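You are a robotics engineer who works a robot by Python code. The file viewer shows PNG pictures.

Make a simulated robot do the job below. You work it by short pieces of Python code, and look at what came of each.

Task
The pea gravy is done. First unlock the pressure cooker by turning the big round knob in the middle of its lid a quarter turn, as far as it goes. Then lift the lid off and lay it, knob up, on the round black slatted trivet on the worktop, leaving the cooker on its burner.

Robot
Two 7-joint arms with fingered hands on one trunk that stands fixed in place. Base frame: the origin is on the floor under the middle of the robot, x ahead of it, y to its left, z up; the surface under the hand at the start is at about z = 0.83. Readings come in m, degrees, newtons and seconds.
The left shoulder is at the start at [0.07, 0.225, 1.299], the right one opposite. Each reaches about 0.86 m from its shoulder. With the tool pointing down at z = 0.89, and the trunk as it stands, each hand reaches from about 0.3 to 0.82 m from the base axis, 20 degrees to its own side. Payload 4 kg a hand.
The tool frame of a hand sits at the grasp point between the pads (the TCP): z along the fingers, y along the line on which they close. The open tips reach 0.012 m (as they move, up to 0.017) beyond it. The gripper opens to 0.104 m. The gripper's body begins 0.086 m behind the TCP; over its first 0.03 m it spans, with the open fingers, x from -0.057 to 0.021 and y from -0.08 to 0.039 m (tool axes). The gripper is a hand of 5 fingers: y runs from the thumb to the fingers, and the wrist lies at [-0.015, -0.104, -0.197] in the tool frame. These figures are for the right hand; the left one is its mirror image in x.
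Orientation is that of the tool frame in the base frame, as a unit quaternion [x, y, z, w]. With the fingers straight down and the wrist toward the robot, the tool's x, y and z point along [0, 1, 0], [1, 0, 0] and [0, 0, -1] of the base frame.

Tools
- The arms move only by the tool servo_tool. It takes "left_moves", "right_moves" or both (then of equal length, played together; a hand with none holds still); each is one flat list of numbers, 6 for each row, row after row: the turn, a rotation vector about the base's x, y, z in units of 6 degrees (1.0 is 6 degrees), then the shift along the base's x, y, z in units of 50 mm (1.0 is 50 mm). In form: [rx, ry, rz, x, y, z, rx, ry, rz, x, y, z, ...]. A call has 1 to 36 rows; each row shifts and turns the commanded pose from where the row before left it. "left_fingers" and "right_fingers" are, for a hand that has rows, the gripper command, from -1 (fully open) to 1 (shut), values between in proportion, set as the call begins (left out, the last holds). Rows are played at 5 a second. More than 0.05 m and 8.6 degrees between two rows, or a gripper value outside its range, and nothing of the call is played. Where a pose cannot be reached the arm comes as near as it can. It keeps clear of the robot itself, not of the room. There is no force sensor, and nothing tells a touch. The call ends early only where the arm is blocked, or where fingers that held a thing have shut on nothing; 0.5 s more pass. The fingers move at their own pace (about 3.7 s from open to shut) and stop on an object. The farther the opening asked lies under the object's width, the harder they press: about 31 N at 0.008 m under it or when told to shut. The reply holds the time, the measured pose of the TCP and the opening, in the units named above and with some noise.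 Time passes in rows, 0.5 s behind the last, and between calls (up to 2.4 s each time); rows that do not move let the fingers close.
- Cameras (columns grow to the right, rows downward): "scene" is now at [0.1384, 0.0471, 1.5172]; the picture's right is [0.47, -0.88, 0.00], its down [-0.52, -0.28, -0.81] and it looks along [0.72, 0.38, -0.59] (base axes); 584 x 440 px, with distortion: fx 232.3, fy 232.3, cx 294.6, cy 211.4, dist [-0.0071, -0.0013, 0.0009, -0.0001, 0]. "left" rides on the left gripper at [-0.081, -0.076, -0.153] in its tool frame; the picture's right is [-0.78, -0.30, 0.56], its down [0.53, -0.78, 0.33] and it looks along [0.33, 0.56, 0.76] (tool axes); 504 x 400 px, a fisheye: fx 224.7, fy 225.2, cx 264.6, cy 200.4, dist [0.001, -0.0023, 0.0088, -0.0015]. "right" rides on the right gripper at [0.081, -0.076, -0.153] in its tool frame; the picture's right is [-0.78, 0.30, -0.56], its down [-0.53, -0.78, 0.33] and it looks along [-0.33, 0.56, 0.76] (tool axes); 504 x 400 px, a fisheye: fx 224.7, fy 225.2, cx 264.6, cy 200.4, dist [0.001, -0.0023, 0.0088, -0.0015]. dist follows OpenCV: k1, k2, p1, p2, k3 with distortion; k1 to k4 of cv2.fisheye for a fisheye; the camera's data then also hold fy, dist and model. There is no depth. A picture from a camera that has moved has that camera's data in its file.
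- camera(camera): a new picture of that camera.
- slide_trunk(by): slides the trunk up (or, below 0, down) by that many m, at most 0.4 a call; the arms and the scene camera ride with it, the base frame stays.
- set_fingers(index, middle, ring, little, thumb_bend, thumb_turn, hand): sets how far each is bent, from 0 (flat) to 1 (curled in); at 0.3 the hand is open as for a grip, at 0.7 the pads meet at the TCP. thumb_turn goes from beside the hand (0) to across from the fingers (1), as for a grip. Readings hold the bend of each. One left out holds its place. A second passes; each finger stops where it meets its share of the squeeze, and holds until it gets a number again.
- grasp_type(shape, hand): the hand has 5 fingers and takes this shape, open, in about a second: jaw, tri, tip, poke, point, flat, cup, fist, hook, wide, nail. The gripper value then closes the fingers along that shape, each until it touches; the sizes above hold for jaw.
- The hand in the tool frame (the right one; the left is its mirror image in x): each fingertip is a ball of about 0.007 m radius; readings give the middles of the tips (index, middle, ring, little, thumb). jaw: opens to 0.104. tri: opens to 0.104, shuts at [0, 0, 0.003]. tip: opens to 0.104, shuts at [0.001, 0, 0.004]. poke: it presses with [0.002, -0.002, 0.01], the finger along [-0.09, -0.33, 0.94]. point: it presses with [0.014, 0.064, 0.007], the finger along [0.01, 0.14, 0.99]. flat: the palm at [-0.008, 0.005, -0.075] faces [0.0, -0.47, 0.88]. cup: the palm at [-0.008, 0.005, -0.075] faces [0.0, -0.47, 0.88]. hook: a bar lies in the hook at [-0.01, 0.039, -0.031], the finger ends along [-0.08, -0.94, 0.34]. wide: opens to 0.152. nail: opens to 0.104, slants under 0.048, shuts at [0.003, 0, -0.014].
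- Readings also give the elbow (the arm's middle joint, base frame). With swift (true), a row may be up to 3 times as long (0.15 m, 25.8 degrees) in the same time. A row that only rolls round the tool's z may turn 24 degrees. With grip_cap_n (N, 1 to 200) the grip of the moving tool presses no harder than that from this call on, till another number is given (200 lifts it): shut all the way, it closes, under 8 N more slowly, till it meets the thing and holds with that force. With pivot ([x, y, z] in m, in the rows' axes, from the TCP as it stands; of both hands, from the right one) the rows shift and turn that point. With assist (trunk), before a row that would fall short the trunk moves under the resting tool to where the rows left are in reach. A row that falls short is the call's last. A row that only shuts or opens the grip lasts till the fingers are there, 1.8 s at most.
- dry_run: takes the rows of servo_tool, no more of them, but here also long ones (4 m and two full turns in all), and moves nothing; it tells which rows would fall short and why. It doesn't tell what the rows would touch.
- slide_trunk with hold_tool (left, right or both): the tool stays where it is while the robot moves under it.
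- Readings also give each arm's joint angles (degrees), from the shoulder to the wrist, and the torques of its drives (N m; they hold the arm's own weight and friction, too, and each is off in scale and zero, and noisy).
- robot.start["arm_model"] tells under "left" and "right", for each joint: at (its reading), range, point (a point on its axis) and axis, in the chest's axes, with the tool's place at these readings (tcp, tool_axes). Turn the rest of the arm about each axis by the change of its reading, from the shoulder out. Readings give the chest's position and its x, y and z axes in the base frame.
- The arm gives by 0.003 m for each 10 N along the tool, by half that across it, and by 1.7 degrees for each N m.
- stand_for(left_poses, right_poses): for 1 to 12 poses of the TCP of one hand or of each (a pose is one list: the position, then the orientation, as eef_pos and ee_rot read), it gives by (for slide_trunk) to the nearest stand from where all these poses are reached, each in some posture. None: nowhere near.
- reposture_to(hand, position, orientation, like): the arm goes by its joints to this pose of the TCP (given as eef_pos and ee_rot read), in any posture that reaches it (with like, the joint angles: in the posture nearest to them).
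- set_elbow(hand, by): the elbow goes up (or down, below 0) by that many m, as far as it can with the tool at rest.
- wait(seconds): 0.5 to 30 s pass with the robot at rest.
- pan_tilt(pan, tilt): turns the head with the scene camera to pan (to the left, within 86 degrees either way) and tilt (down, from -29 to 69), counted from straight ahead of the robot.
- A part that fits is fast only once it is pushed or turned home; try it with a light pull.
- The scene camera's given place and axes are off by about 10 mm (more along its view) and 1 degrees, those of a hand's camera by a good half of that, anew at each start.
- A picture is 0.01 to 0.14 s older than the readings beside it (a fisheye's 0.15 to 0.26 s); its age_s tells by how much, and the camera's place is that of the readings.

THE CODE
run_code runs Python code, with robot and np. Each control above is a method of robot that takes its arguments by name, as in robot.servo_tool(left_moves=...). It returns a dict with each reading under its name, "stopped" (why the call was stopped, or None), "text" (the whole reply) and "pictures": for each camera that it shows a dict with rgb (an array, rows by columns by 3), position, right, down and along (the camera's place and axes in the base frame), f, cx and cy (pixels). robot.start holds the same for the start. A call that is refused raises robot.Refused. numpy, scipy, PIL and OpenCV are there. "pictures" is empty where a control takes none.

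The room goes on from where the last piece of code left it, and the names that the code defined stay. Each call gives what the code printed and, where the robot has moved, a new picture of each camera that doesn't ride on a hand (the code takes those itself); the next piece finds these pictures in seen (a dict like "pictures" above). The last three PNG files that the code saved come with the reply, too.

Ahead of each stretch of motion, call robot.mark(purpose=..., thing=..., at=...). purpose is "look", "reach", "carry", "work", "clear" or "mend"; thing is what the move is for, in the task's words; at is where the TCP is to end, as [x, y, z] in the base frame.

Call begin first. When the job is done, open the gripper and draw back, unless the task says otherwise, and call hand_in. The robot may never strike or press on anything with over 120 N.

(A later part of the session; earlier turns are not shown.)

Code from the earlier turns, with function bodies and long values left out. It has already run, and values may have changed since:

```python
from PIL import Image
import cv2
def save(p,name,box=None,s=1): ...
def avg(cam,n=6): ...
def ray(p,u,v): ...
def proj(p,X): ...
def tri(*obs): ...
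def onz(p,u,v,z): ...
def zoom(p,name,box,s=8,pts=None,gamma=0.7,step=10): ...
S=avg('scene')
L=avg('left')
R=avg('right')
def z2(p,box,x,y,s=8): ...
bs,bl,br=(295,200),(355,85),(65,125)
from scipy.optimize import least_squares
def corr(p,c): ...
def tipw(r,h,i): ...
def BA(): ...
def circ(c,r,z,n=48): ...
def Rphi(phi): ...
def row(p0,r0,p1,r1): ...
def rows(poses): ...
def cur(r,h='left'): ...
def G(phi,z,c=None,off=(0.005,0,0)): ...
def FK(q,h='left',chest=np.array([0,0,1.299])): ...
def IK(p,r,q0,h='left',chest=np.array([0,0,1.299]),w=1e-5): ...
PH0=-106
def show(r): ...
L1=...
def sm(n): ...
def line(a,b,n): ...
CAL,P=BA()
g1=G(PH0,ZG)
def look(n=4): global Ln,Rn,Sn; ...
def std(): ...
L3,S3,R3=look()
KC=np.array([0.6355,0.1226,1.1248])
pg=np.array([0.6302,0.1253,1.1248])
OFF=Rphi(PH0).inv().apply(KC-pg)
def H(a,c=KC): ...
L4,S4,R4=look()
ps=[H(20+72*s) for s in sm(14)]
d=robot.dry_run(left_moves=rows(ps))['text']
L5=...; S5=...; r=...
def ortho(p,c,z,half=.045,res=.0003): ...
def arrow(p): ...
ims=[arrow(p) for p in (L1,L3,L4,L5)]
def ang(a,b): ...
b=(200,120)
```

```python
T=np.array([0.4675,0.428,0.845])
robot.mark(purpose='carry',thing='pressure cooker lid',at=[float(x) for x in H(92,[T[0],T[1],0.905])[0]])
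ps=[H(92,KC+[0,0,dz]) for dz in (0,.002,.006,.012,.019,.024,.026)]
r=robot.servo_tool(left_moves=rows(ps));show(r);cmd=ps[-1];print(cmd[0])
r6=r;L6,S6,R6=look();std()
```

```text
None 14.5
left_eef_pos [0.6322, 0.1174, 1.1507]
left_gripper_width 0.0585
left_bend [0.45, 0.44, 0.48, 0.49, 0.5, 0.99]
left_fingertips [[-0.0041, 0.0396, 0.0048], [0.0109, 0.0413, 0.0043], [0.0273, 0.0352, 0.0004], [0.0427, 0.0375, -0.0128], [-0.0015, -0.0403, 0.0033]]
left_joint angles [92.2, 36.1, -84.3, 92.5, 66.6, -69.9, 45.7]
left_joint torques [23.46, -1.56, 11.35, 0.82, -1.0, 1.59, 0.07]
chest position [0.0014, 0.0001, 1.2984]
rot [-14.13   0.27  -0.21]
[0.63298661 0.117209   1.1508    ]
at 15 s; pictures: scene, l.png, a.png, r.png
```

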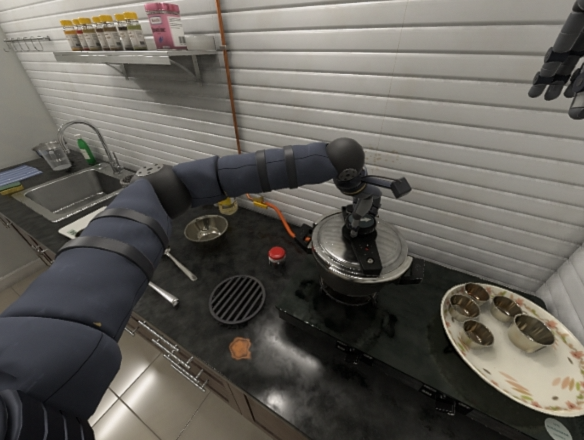

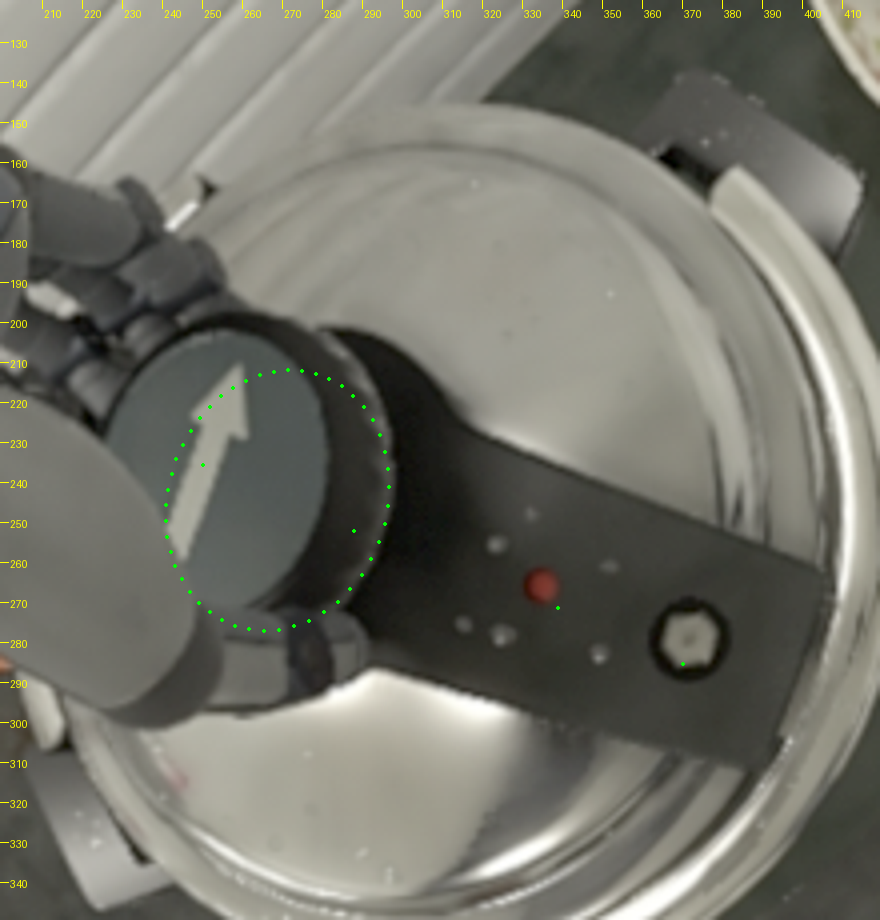

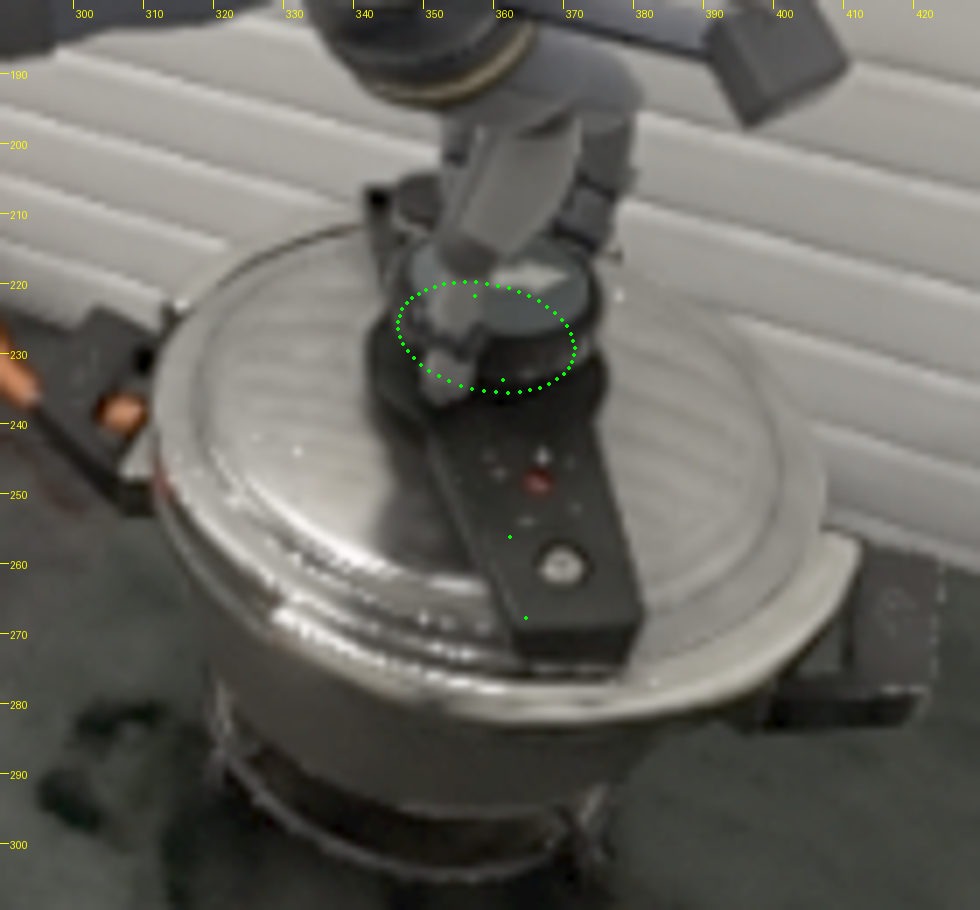

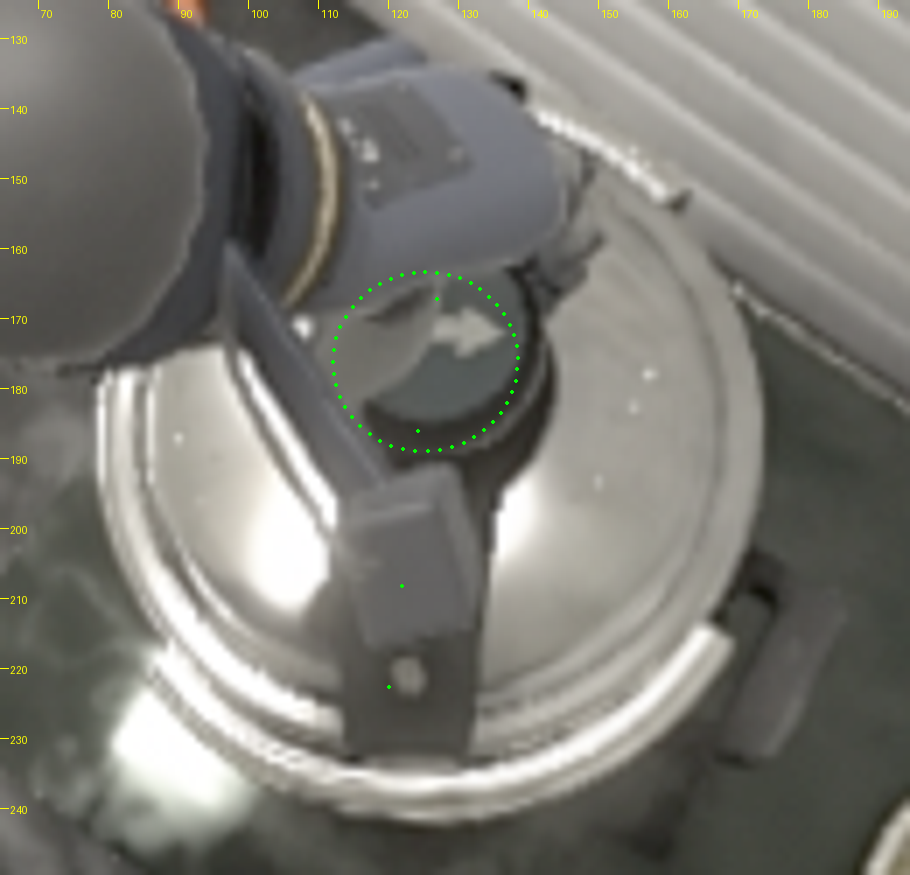

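```python
for z in (.92,.93,.94):
    print(z,[onz(*z2(corr(L1,CAL),(380,210),*q,6),z)[:2].round(3).tolist() for q in [(458,320),(327,465),(186,615)]],[onz(*z2(corr(L,CAL),(315,195),*q,8),z)[:2].round(3).tolist() for q in [(700,410),(545,145)]])
print('handle corner',tri(z2(corr(L1,CAL),(380,210),226,722,6),z2(corr(L,CAL),bl,128,858,8)))
# trivet ring fit in 4 views
ring=[(S,(195,235),7,[(340,280),(494,420),(255,622),(98,485),(170,339),(420,558),(455,325),(140,582)]),(L,(315,195),8,[(375,422),(595,650),(355,896),(135,690)]),(R,(0,135),7,[(248,294),(385,455),(212,660),(76,500)]),(L1,(380,210),6,[(690,348),(443,640),(505,445),(485,780)])]
def fr(c):
    out=[]
    for p,b,s,qs_ in ring:
        pc=corr(p,CAL)
        for q in qs_: out.append(np.linalg.norm(onz(*z2(pc,b,*q,s),c[2])[:2]-c[:2])-c[3])
    return np.array(out)
s=least_squares(fr,[.467,.428,.845,.09]);print(s.x,s.fun.round(4))
from scipy.interpolate import CubicSpline,PchipInterpolator
T[:2]=s.x[:2]
def path(W,n):
    W=np.array(W);d=np.r_[0,np.cumsum(np.linalg.norm(np.diff(W,axis=0),axis=1))]
    return PchipInterpolator(d,W)(sm(n)*d[-1])
A=KC[:2];B=T[:2]
W=[[*A,KC[2]+.026],[*A,1.178],[*(A+(B-A)*.12),1.205],[*(A+(B-A)*.6),1.205],[*(A+(B-A)*.9),1.18],[*B,1.12],[*B,0.96]]
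ps=[H(92,c) for c in path(W,28)]
print(np.array([p[0] for p in ps]).round(3))
print(robot.dry_run(left_moves=rows(ps+[H(92,[*B,.88])]))['text'])
```

```text
0.92 [[0.471, 0.28], [0.532, 0.279], [0.595, 0.281]] [[0.475, 0.279], [0.582, 0.28]]
0.93 [[0.473, 0.279], [0.533, 0.278], [0.595, 0.28]] [[0.473, 0.28], [0.579, 0.28]]
0.94 [[0.475, 0.278], [0.534, 0.277], [0.594, 0.279]] [[0.472, 0.28], [0.576, 0.281]]
handle corner (array([0.5953, 0.2883, 1.0639]), [0.0002, 0.0002])
[0.46806569 0.42946236 0.84105004 0.09031586] [-0.0002  0.0001 -0.0007 -0.      0.0018 -0.0014 -0.0003 -0.     -0.001   0.0004  0.0025  0.0013 -0.0006  0.0015 -0.0005 -0.0039  0.0002 -0.0007  0.0023 -0.0009]
[[0.633 0.117 1.151]
 [0.633 0.117 1.153]
 [0.633 0.117 1.159]
 [0.633 0.117 1.169]
 [0.633 0.117 1.179]
 [0.629 0.124 1.191]
 [0.62  0.142 1.202]
 [0.609 0.161 1.205]
 [0.598 0.181 1.205]
 [0.586 0.204 1.205]
 [0.572 0.23  1.205]
 [0.557 0.257 1.205]
 [0.541 0.285 1.205]
 [0.526 0.313 1.204]
 [0.509 0.344 1.199]
 [0.493 0.373 1.19 ]
 [0.481 0.395 1.179]
 [0.471 0.414 1.155]
 [0.466 0.424 1.124]
 [0.466 0.424 1.098]
 [0.466 0.424 1.073]
 [0.466 0.424 1.049]
 [0.466 0.424 1.027]
 [0.466 0.424 1.008]
 [0.466 0.424 0.991]
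 [0.466 0.424 0.978]
 [0.466 0.424 0.968]
 [0.466 0.424 0.962]
 [0.466 0.424 0.96 ]]
every row is in reach
left fingertips at the last pose, as now bent (base frame): [[0.503, 0.409, 0.876], [0.508, 0.425, 0.876], [0.507, 0.441, 0.88], [0.512, 0.457, 0.893], [0.427, 0.433, 0.877]]
at 15 s; pictures: scene
```

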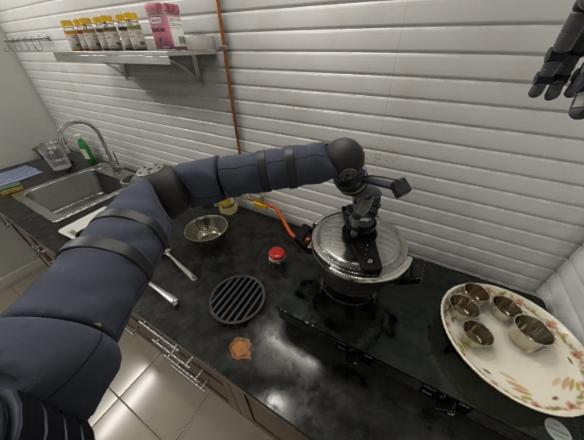

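```python
B=np.array([0.468,0.433])
W=[[*A,KC[2]+.026],[*A,1.178],[*(A+(B-A)*.12),1.205],[*(A+(B-A)*.6),1.205],[*(A+(B-A)*.9),1.18],[*B,1.12],[*B,0.945]]
ps=[H(92,c) for c in path(W,30)]
robot.mark(purpose='carry',thing='pressure cooker lid',at=[float(x) for x in H(92,[*B,0.9])[0]])
r=robot.servo_tool(left_moves=rows(ps));show(r);cmd=ps[-1];print(cmd[0])
r7=r;L7,S7,R7=look()
zoom(corr(L7,CAL),'l.png',(150,40,504,380),3,gamma=.6)
zoom(corr(S7,CAL),'a.png',(170,190,430,370),4,gamma=.6)
zoom(corr(R7,CAL),'r.png',(0,125,195,270),5,gamma=.6)
```

```text
None 21.3
left_eef_pos [0.4641, 0.4257, 0.9464]
left_gripper_width 0.0585
left_bend [0.45, 0.44, 0.48, 0.49, 0.5, 0.99]
left_fingertips [[-0.0041, 0.0396, 0.0048], [0.0109, 0.0413, 0.0043], [0.0281, 0.0362, -0.0004], [0.0427, 0.0375, -0.0128], [-0.0015, -0.0403, 0.0033]]
left_joint angles [67.2, 87.1, -95.1, 107.1, 68.9, -27.5, 16.5]
left_joint torques [12.68, 3.29, 10.21, 2.6, -0.04, 1.96, 0.1]
chest position [0.0016, 0.001, 1.3]
rot [-13.97  -0.09   0.07]
[0.46548661 0.427609   0.945     ]
at 21 s; pictures: scene, l.png, a.png, r.png
```

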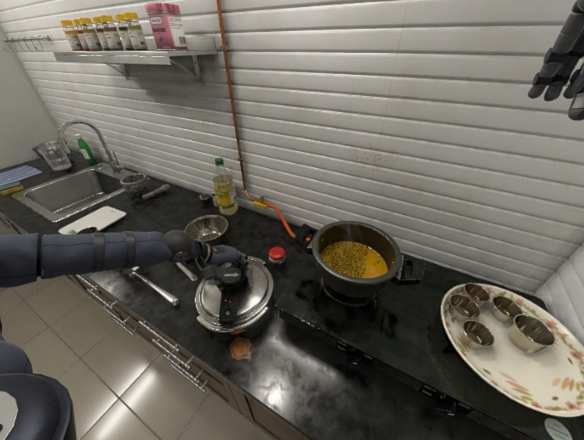

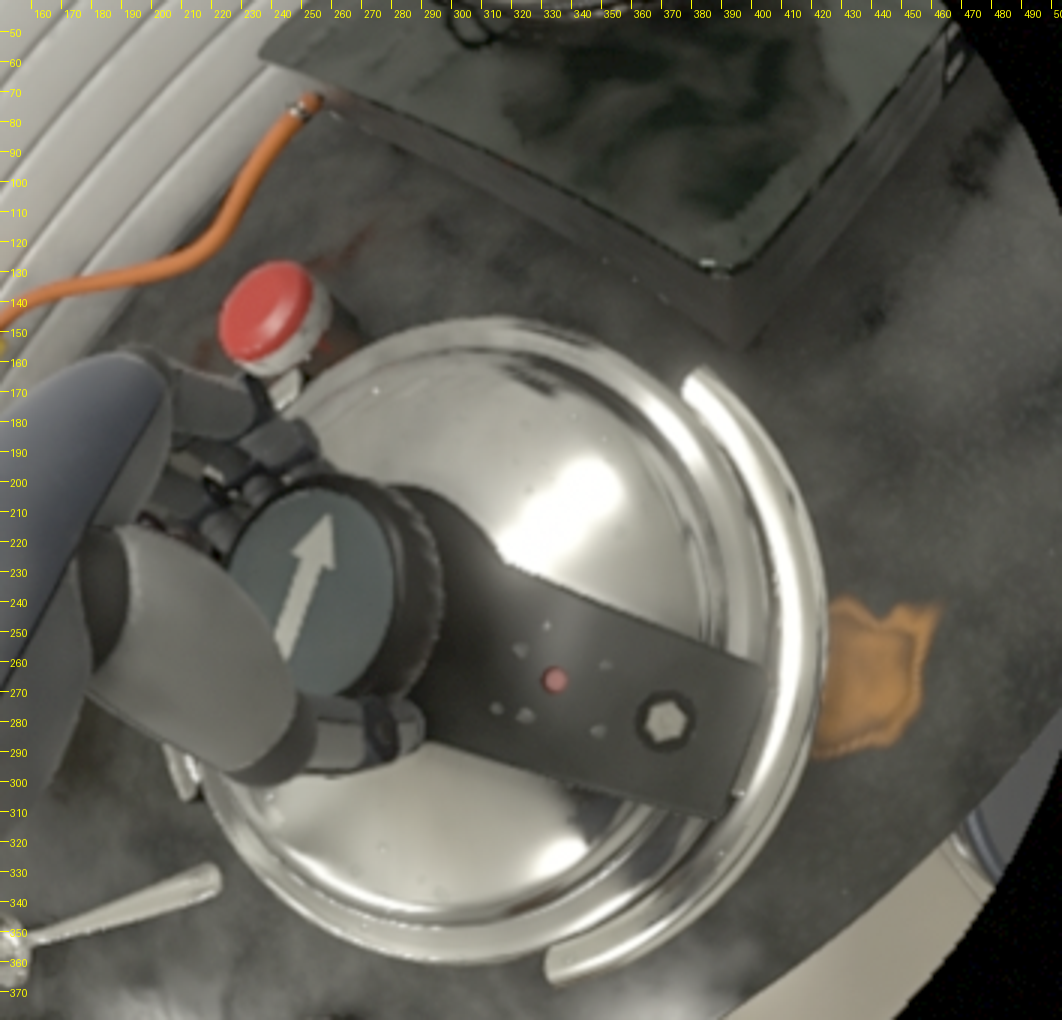

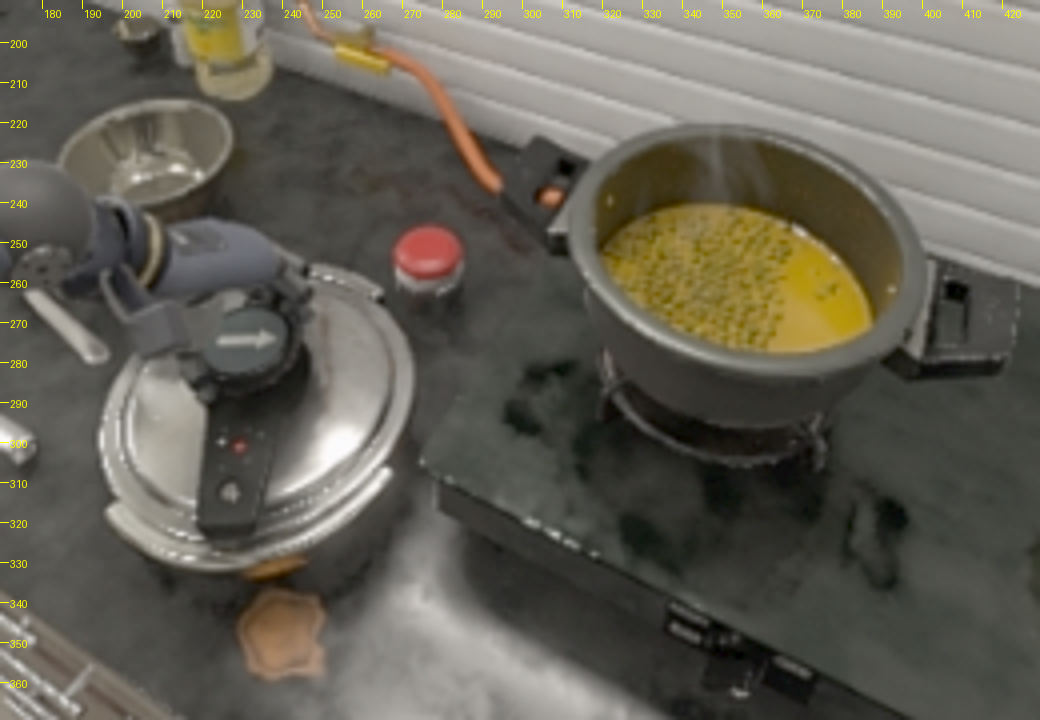

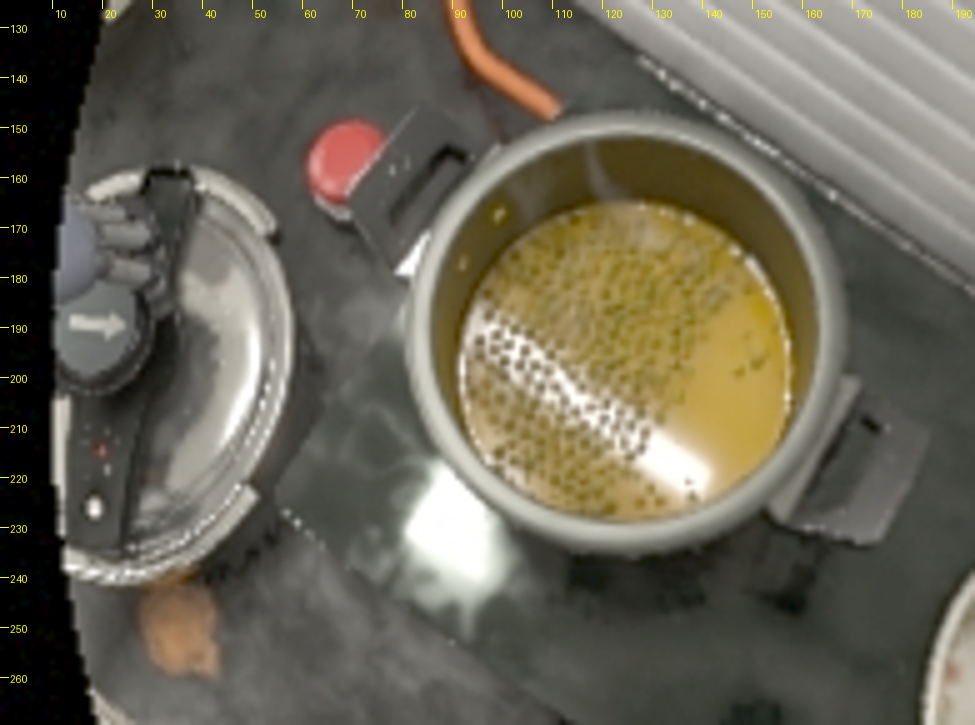

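```python
ring=[(S7,(170,190),4,[(715,124),(928,275),(780,378),(567,220)]),(R7,(0,125),5,[(635,111),(847,330),(620,553),(406,335)])]
s=least_squares(fr,[.635,.12,1.07,.115]);print('rim',s.x,s.fun.round(4))
def fr2(c): return fr([.6345,.1205,c[0],c[1]])
print(least_squares(fr2,[1.07,.115]).x)
S7c,L7c,R7c=[corr(p,CAL) for p in (S7,L7,R7)]
for nm,a,b_,c in [('red',(239,446),(555,679),(101,450)),('sil',(230,491),(665,721),(94,508)),('tip',(277,338),(330,514),(127,324)),('stain',(283,631),(868,676),(180,628)),('cap',(428,248),(262,312),(345,157))]:
    print(nm,tri(z2(S7c,(170,190),*a,4),z2(L7c,(150,40),*b_,3),z2(R7c,(0,125),*c,5)))
ring=[(L7,(150,40),3,[(500,316),(620,350),(380,338),(470,963),(330,925),(235,845)]),(S7,(170,190),4,[(415,380),(98,440)]),(R7,(0,125),5,[(295,335)])]
s=least_squares(fr,[.467,.43,.89,.12]);print('lid',s.x,s.fun.round(4))
```

```text
rim [0.63509074 0.12142413 1.06538448 0.11778895] [ 0.0001 -0.0001 -0.0001  0.0005  0.0001 -0.0002  0.0006 -0.0008]
[1.06640819 0.11754651]
red (array([0.412 , 0.3974, 0.9164]), [0.0008, 0.0002, 0.0007])
sil (array([0.3828, 0.3809, 0.9144]), [0.0008, 0.0005, 0.001])
tip (array([0.4789, 0.4109, 0.9554]), [0.0009, 0.0007, 0.0006])
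stain (array([0.3502, 0.3211, 0.8373]), [0.0015, 0.0031, 0.0031])
cap (array([0.6651, 0.4002, 0.8858]), [0.0009, 0.0004, 0.0006])
lid [0.46680074 0.4262428  0.89707135 0.11956546] [-0.     -0.0012  0.0021  0.0013 -0.0022 -0.0013 -0.0016  0.0022  0.0007]
at 21 s; pictures: none, as the robot has not moved
```

```python
def Jz(r):
    q=np.array(r['left_joint angles']);p0=FK(q)[0]
    return np.array([(FK(q+np.eye(7)[i]*.1)[0]-p0)/np.radians(.1) for i in range(7)])
t0=np.array(r7['left_joint torques'])
def dF(r):
    J=Jz(r);w=np.array([.3,.3,1,1,2,3,3])
    return np.linalg.lstsq(J*w[:,None],(np.array(r['left_joint torques'])-t0)*w,rcond=None)[0]
B=np.array([0.468,0.4345])
for z,n in ((.913,5),(.907,2),(.902,2),(.897,2),(.892,2)):
    tg=H(92,[*B,z]);r=robot.servo_tool(left_moves=rows(line(cmd,tg,n)));cmd=tg
    f=dF(r);print(z,r['left_eef_pos'],r['left_joint torques'],f.round(1),r['left_gripper_width'],r['chest position'])
    if f[2]<-6.5 or r['stopped']: break
show(r)
r8=r;L8,S8,R8=look()
zoom(corr(L8,CAL),'l.png',(150,40,504,380),3,gamma=.6)
zoom(corr(S8,CAL),'a.png',(170,235,305,370),7,circ(T,.09,.843),gamma=.6)
zoom(corr(R8,CAL),'r.png',(0,135,100,270),7,circ(T,.09,.843),gamma=.6)
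```

```text
0.913 [0.466, 0.4287, 0.9136] [12.04, 4.74, 9.91, 2.62, -0.04, 1.99, 0.07] [-0.1 -0.  -0.3] 0.0585 [0.0017, 0.0011, 1.3]
0.907 [0.4656, 0.4298, 0.9071] [11.97, 4.72, 10.01, 2.2, -0.09, 2.05, 0.16] [ 1.1  0.3 -1.2] 0.0585 [0.0018, 0.0011, 1.3]
0.902 [0.465, 0.4286, 0.901] [12.36, 4.77, 9.54, 2.24, -0.02, 1.95, 0.15] [ 0.7  0.1 -1.8] 0.0585 [0.0016, 0.001, 1.3]
0.897 [0.4662, 0.428, 0.8989] [9.69, 3.76, 7.31, 2.13, -0.07, 1.45, 0.04] [ 1.4 -0.4 -8.6] 0.058 [0.0006, 0.0018, 1.2994]
None 24.9
left_eef_pos [0.4662, 0.428, 0.8989]
left_gripper_width 0.058
left_bend [0.45, 0.44, 0.48, 0.49, 0.5, 1.0]
left_fingertips [[-0.0041, 0.0396, 0.0048], [0.0109, 0.0413, 0.0043], [0.0277, 0.0374, 0.0001], [0.0427, 0.0375, -0.0128], [-0.0002, -0.0402, 0.0028]]
left_joint angles [62.4, 82.8, -97.0, 102.0, 62.9, -21.5, 21.2]
left_joint torques [9.69, 3.76, 7.31, 2.13, -0.07, 1.45, 0.04]
chest position [0.0006, 0.0018, 1.2994]
rot [-14.06   0.07   0.09]
at 25 s; pictures: scene, l.png, a.png, r.png
```

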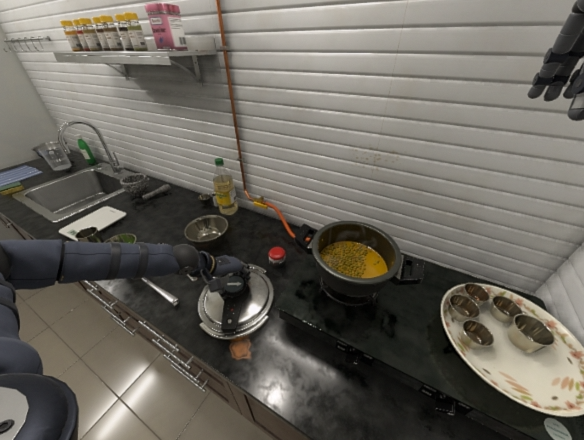

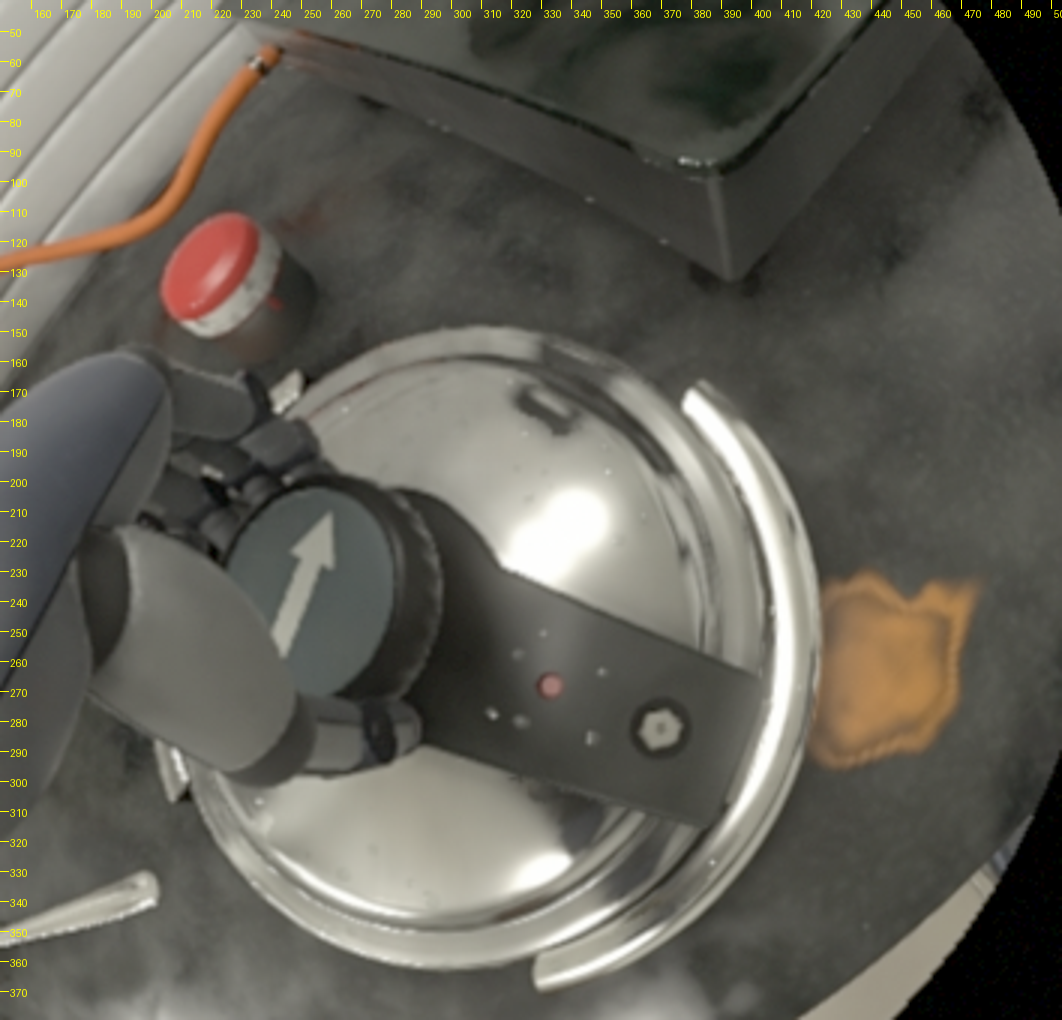

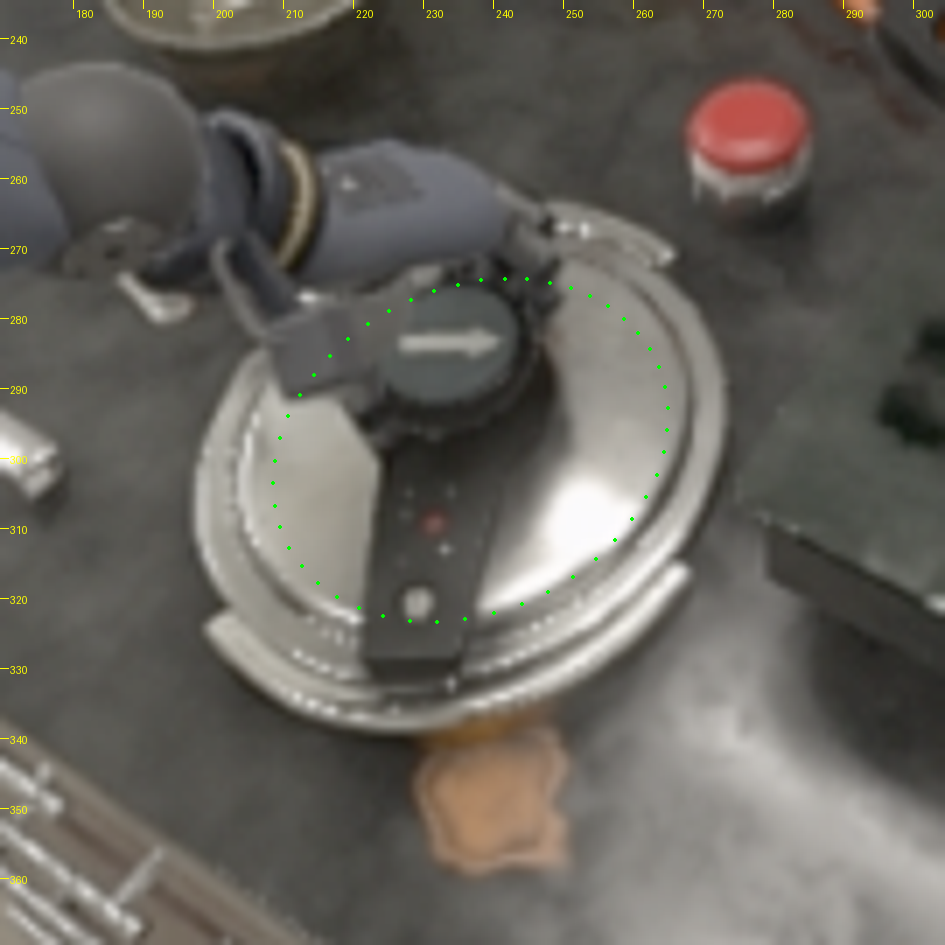

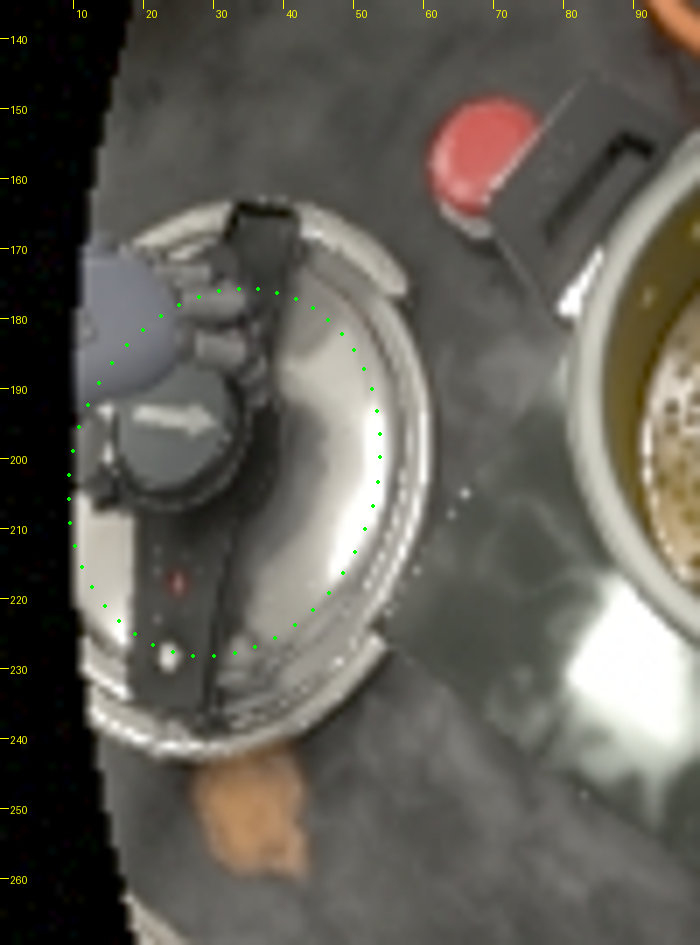

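```python
W=[[*B,.897],[*B,.95],[B[0]-.012,B[1]+.01,1.01],[B[0]-.05,B[1]+.05,1.09]]
ps=[H(92,c) for c in path(W,11)]
robot.mark(purpose='clear',thing='pressure cooker lid',at=[float(x) for x in ps[-1][0]])
print(robot.dry_run(left_moves=rows(ps))['text'])
r=robot.servo_tool(left_moves=[0.]*6,left_fingers=-1);print(r['left_gripper_width'],r['t'])
if r['left_gripper_width']>0.088:
    r=robot.servo_tool(left_moves=rows(ps));cmd=ps[-1]
show(r)
r9=r;L9,S9,R9=look()
save(L9,'l.png',s=2)
zoom(corr(S9,CAL),'a.png',(170,190,430,370),4,circ(T,.09,.843),gamma=.6)
zoom(corr(R9,CAL),'r.png',(0,125,195,270),5,circ(T,.09,.843),gamma=.6)
```

```text
every row is in reach
left fingertips at the last pose, as now bent (base frame): [[0.453, 0.465, 1.086], [0.458, 0.48, 1.086], [0.458, 0.497, 1.09], [0.462, 0.512, 1.103], [0.377, 0.489, 1.087]]
0.0972 27.5
None 30.1
left_eef_pos [0.4152, 0.4809, 1.0899]
left_gripper_width 0.0971
left_bend [0.3, 0.3, 0.3, 0.3, 0.35, 0.97]
left_fingertips [[-0.0063, 0.0587, 0.0031], [0.0113, 0.0587, 0.0034], [0.0276, 0.0585, -0.0001], [0.0436, 0.0577, -0.0193], [-0.0005, -0.0598, 0.001]]
left_joint angles [76.6, 104.4, -81.6, 113.5, 95.0, -47.5, -6.5]
left_joint torques [5.24, 1.19, 6.88, 0.2, 0.26, 0.94, 0.03]
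chest position [0.0, 0.0003, 1.299]
rot [-13.97  -0.25   0.05]
at 32 s; pictures: scene, l.png, a.png, r.png
```

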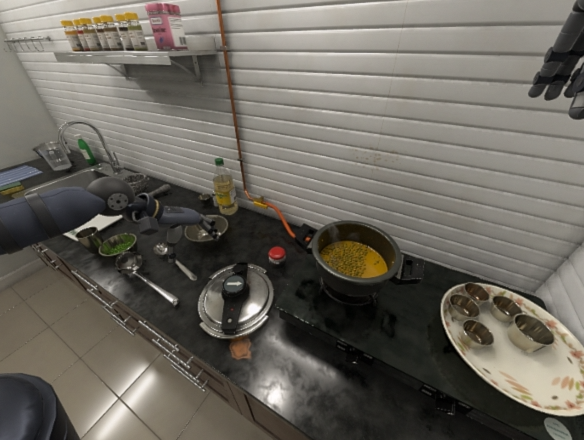

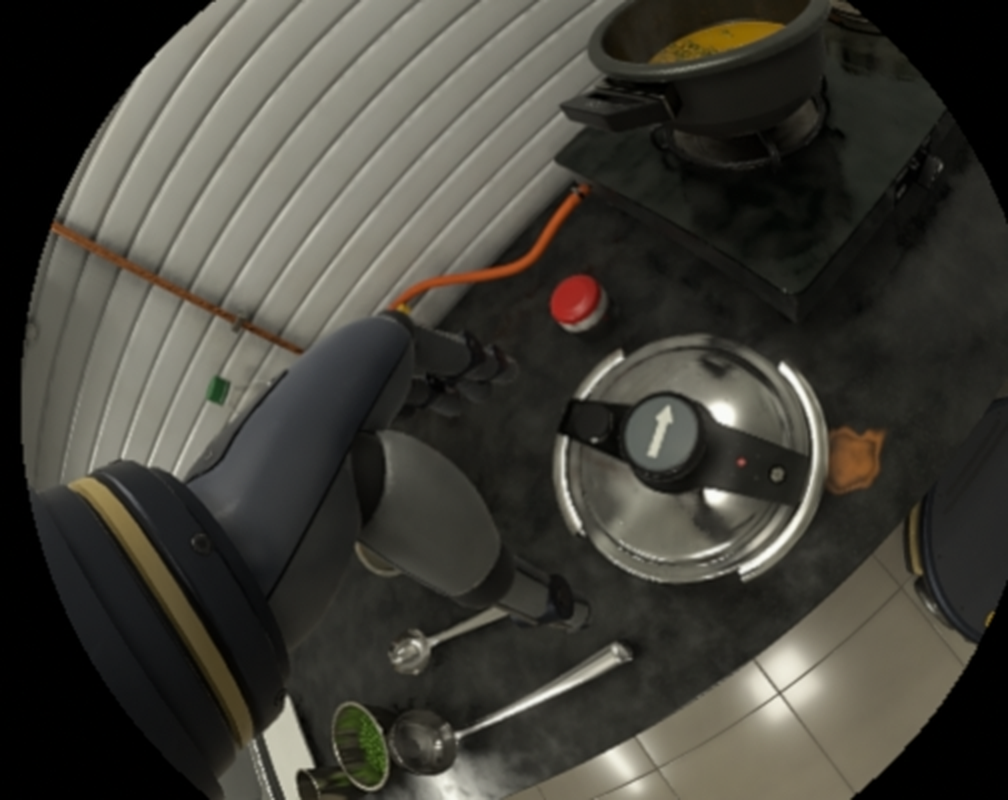

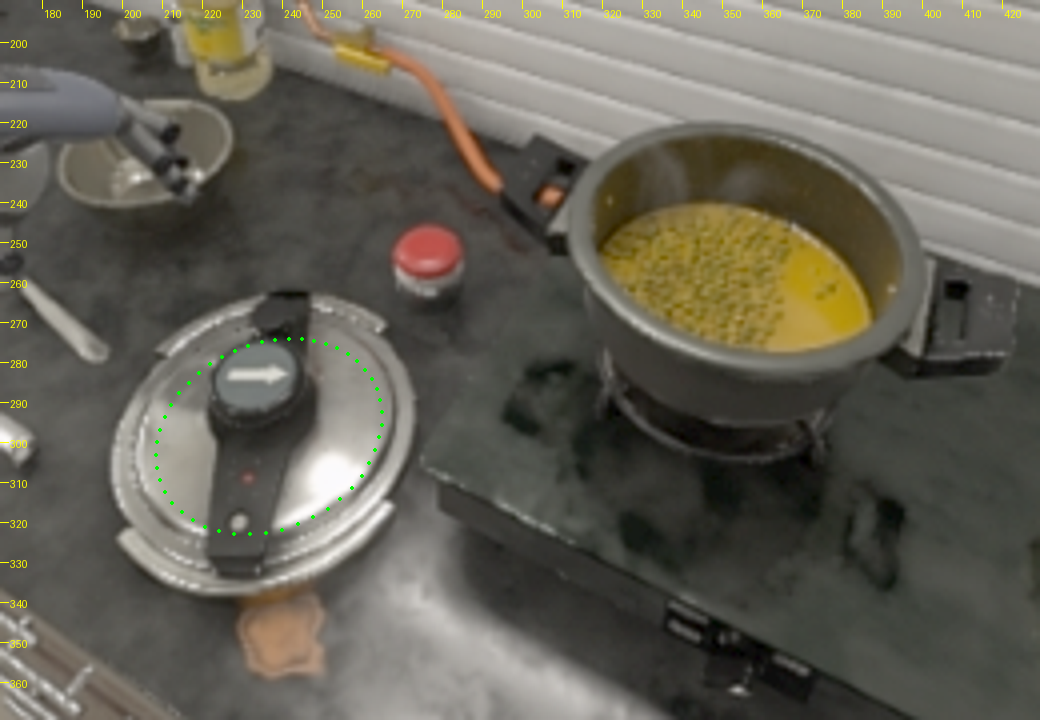

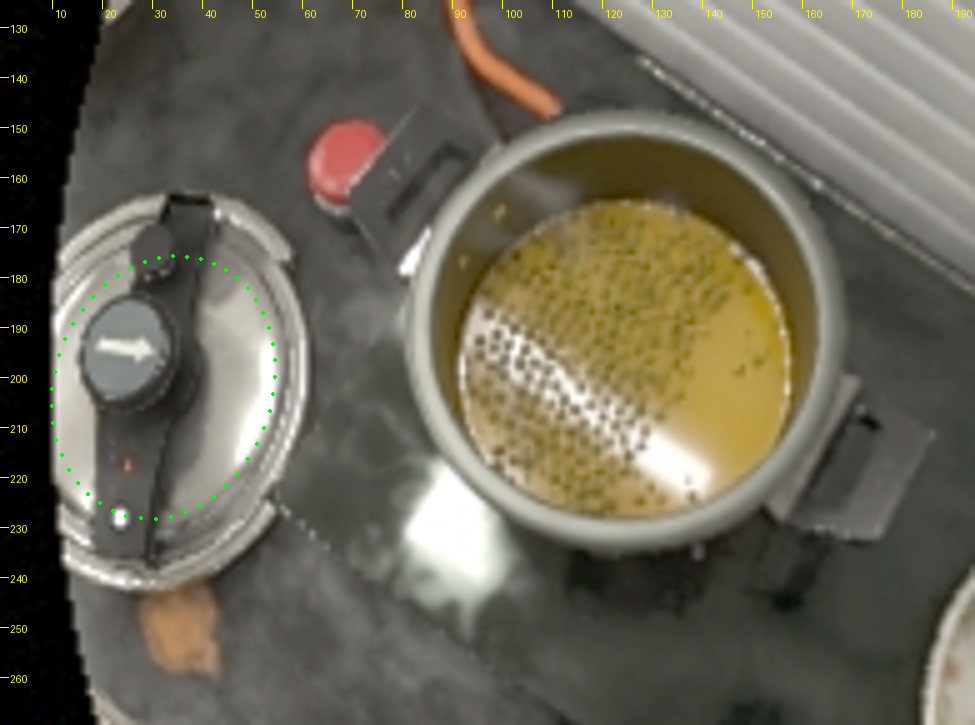

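Request:
hand_in()

```text
Handed in.
```

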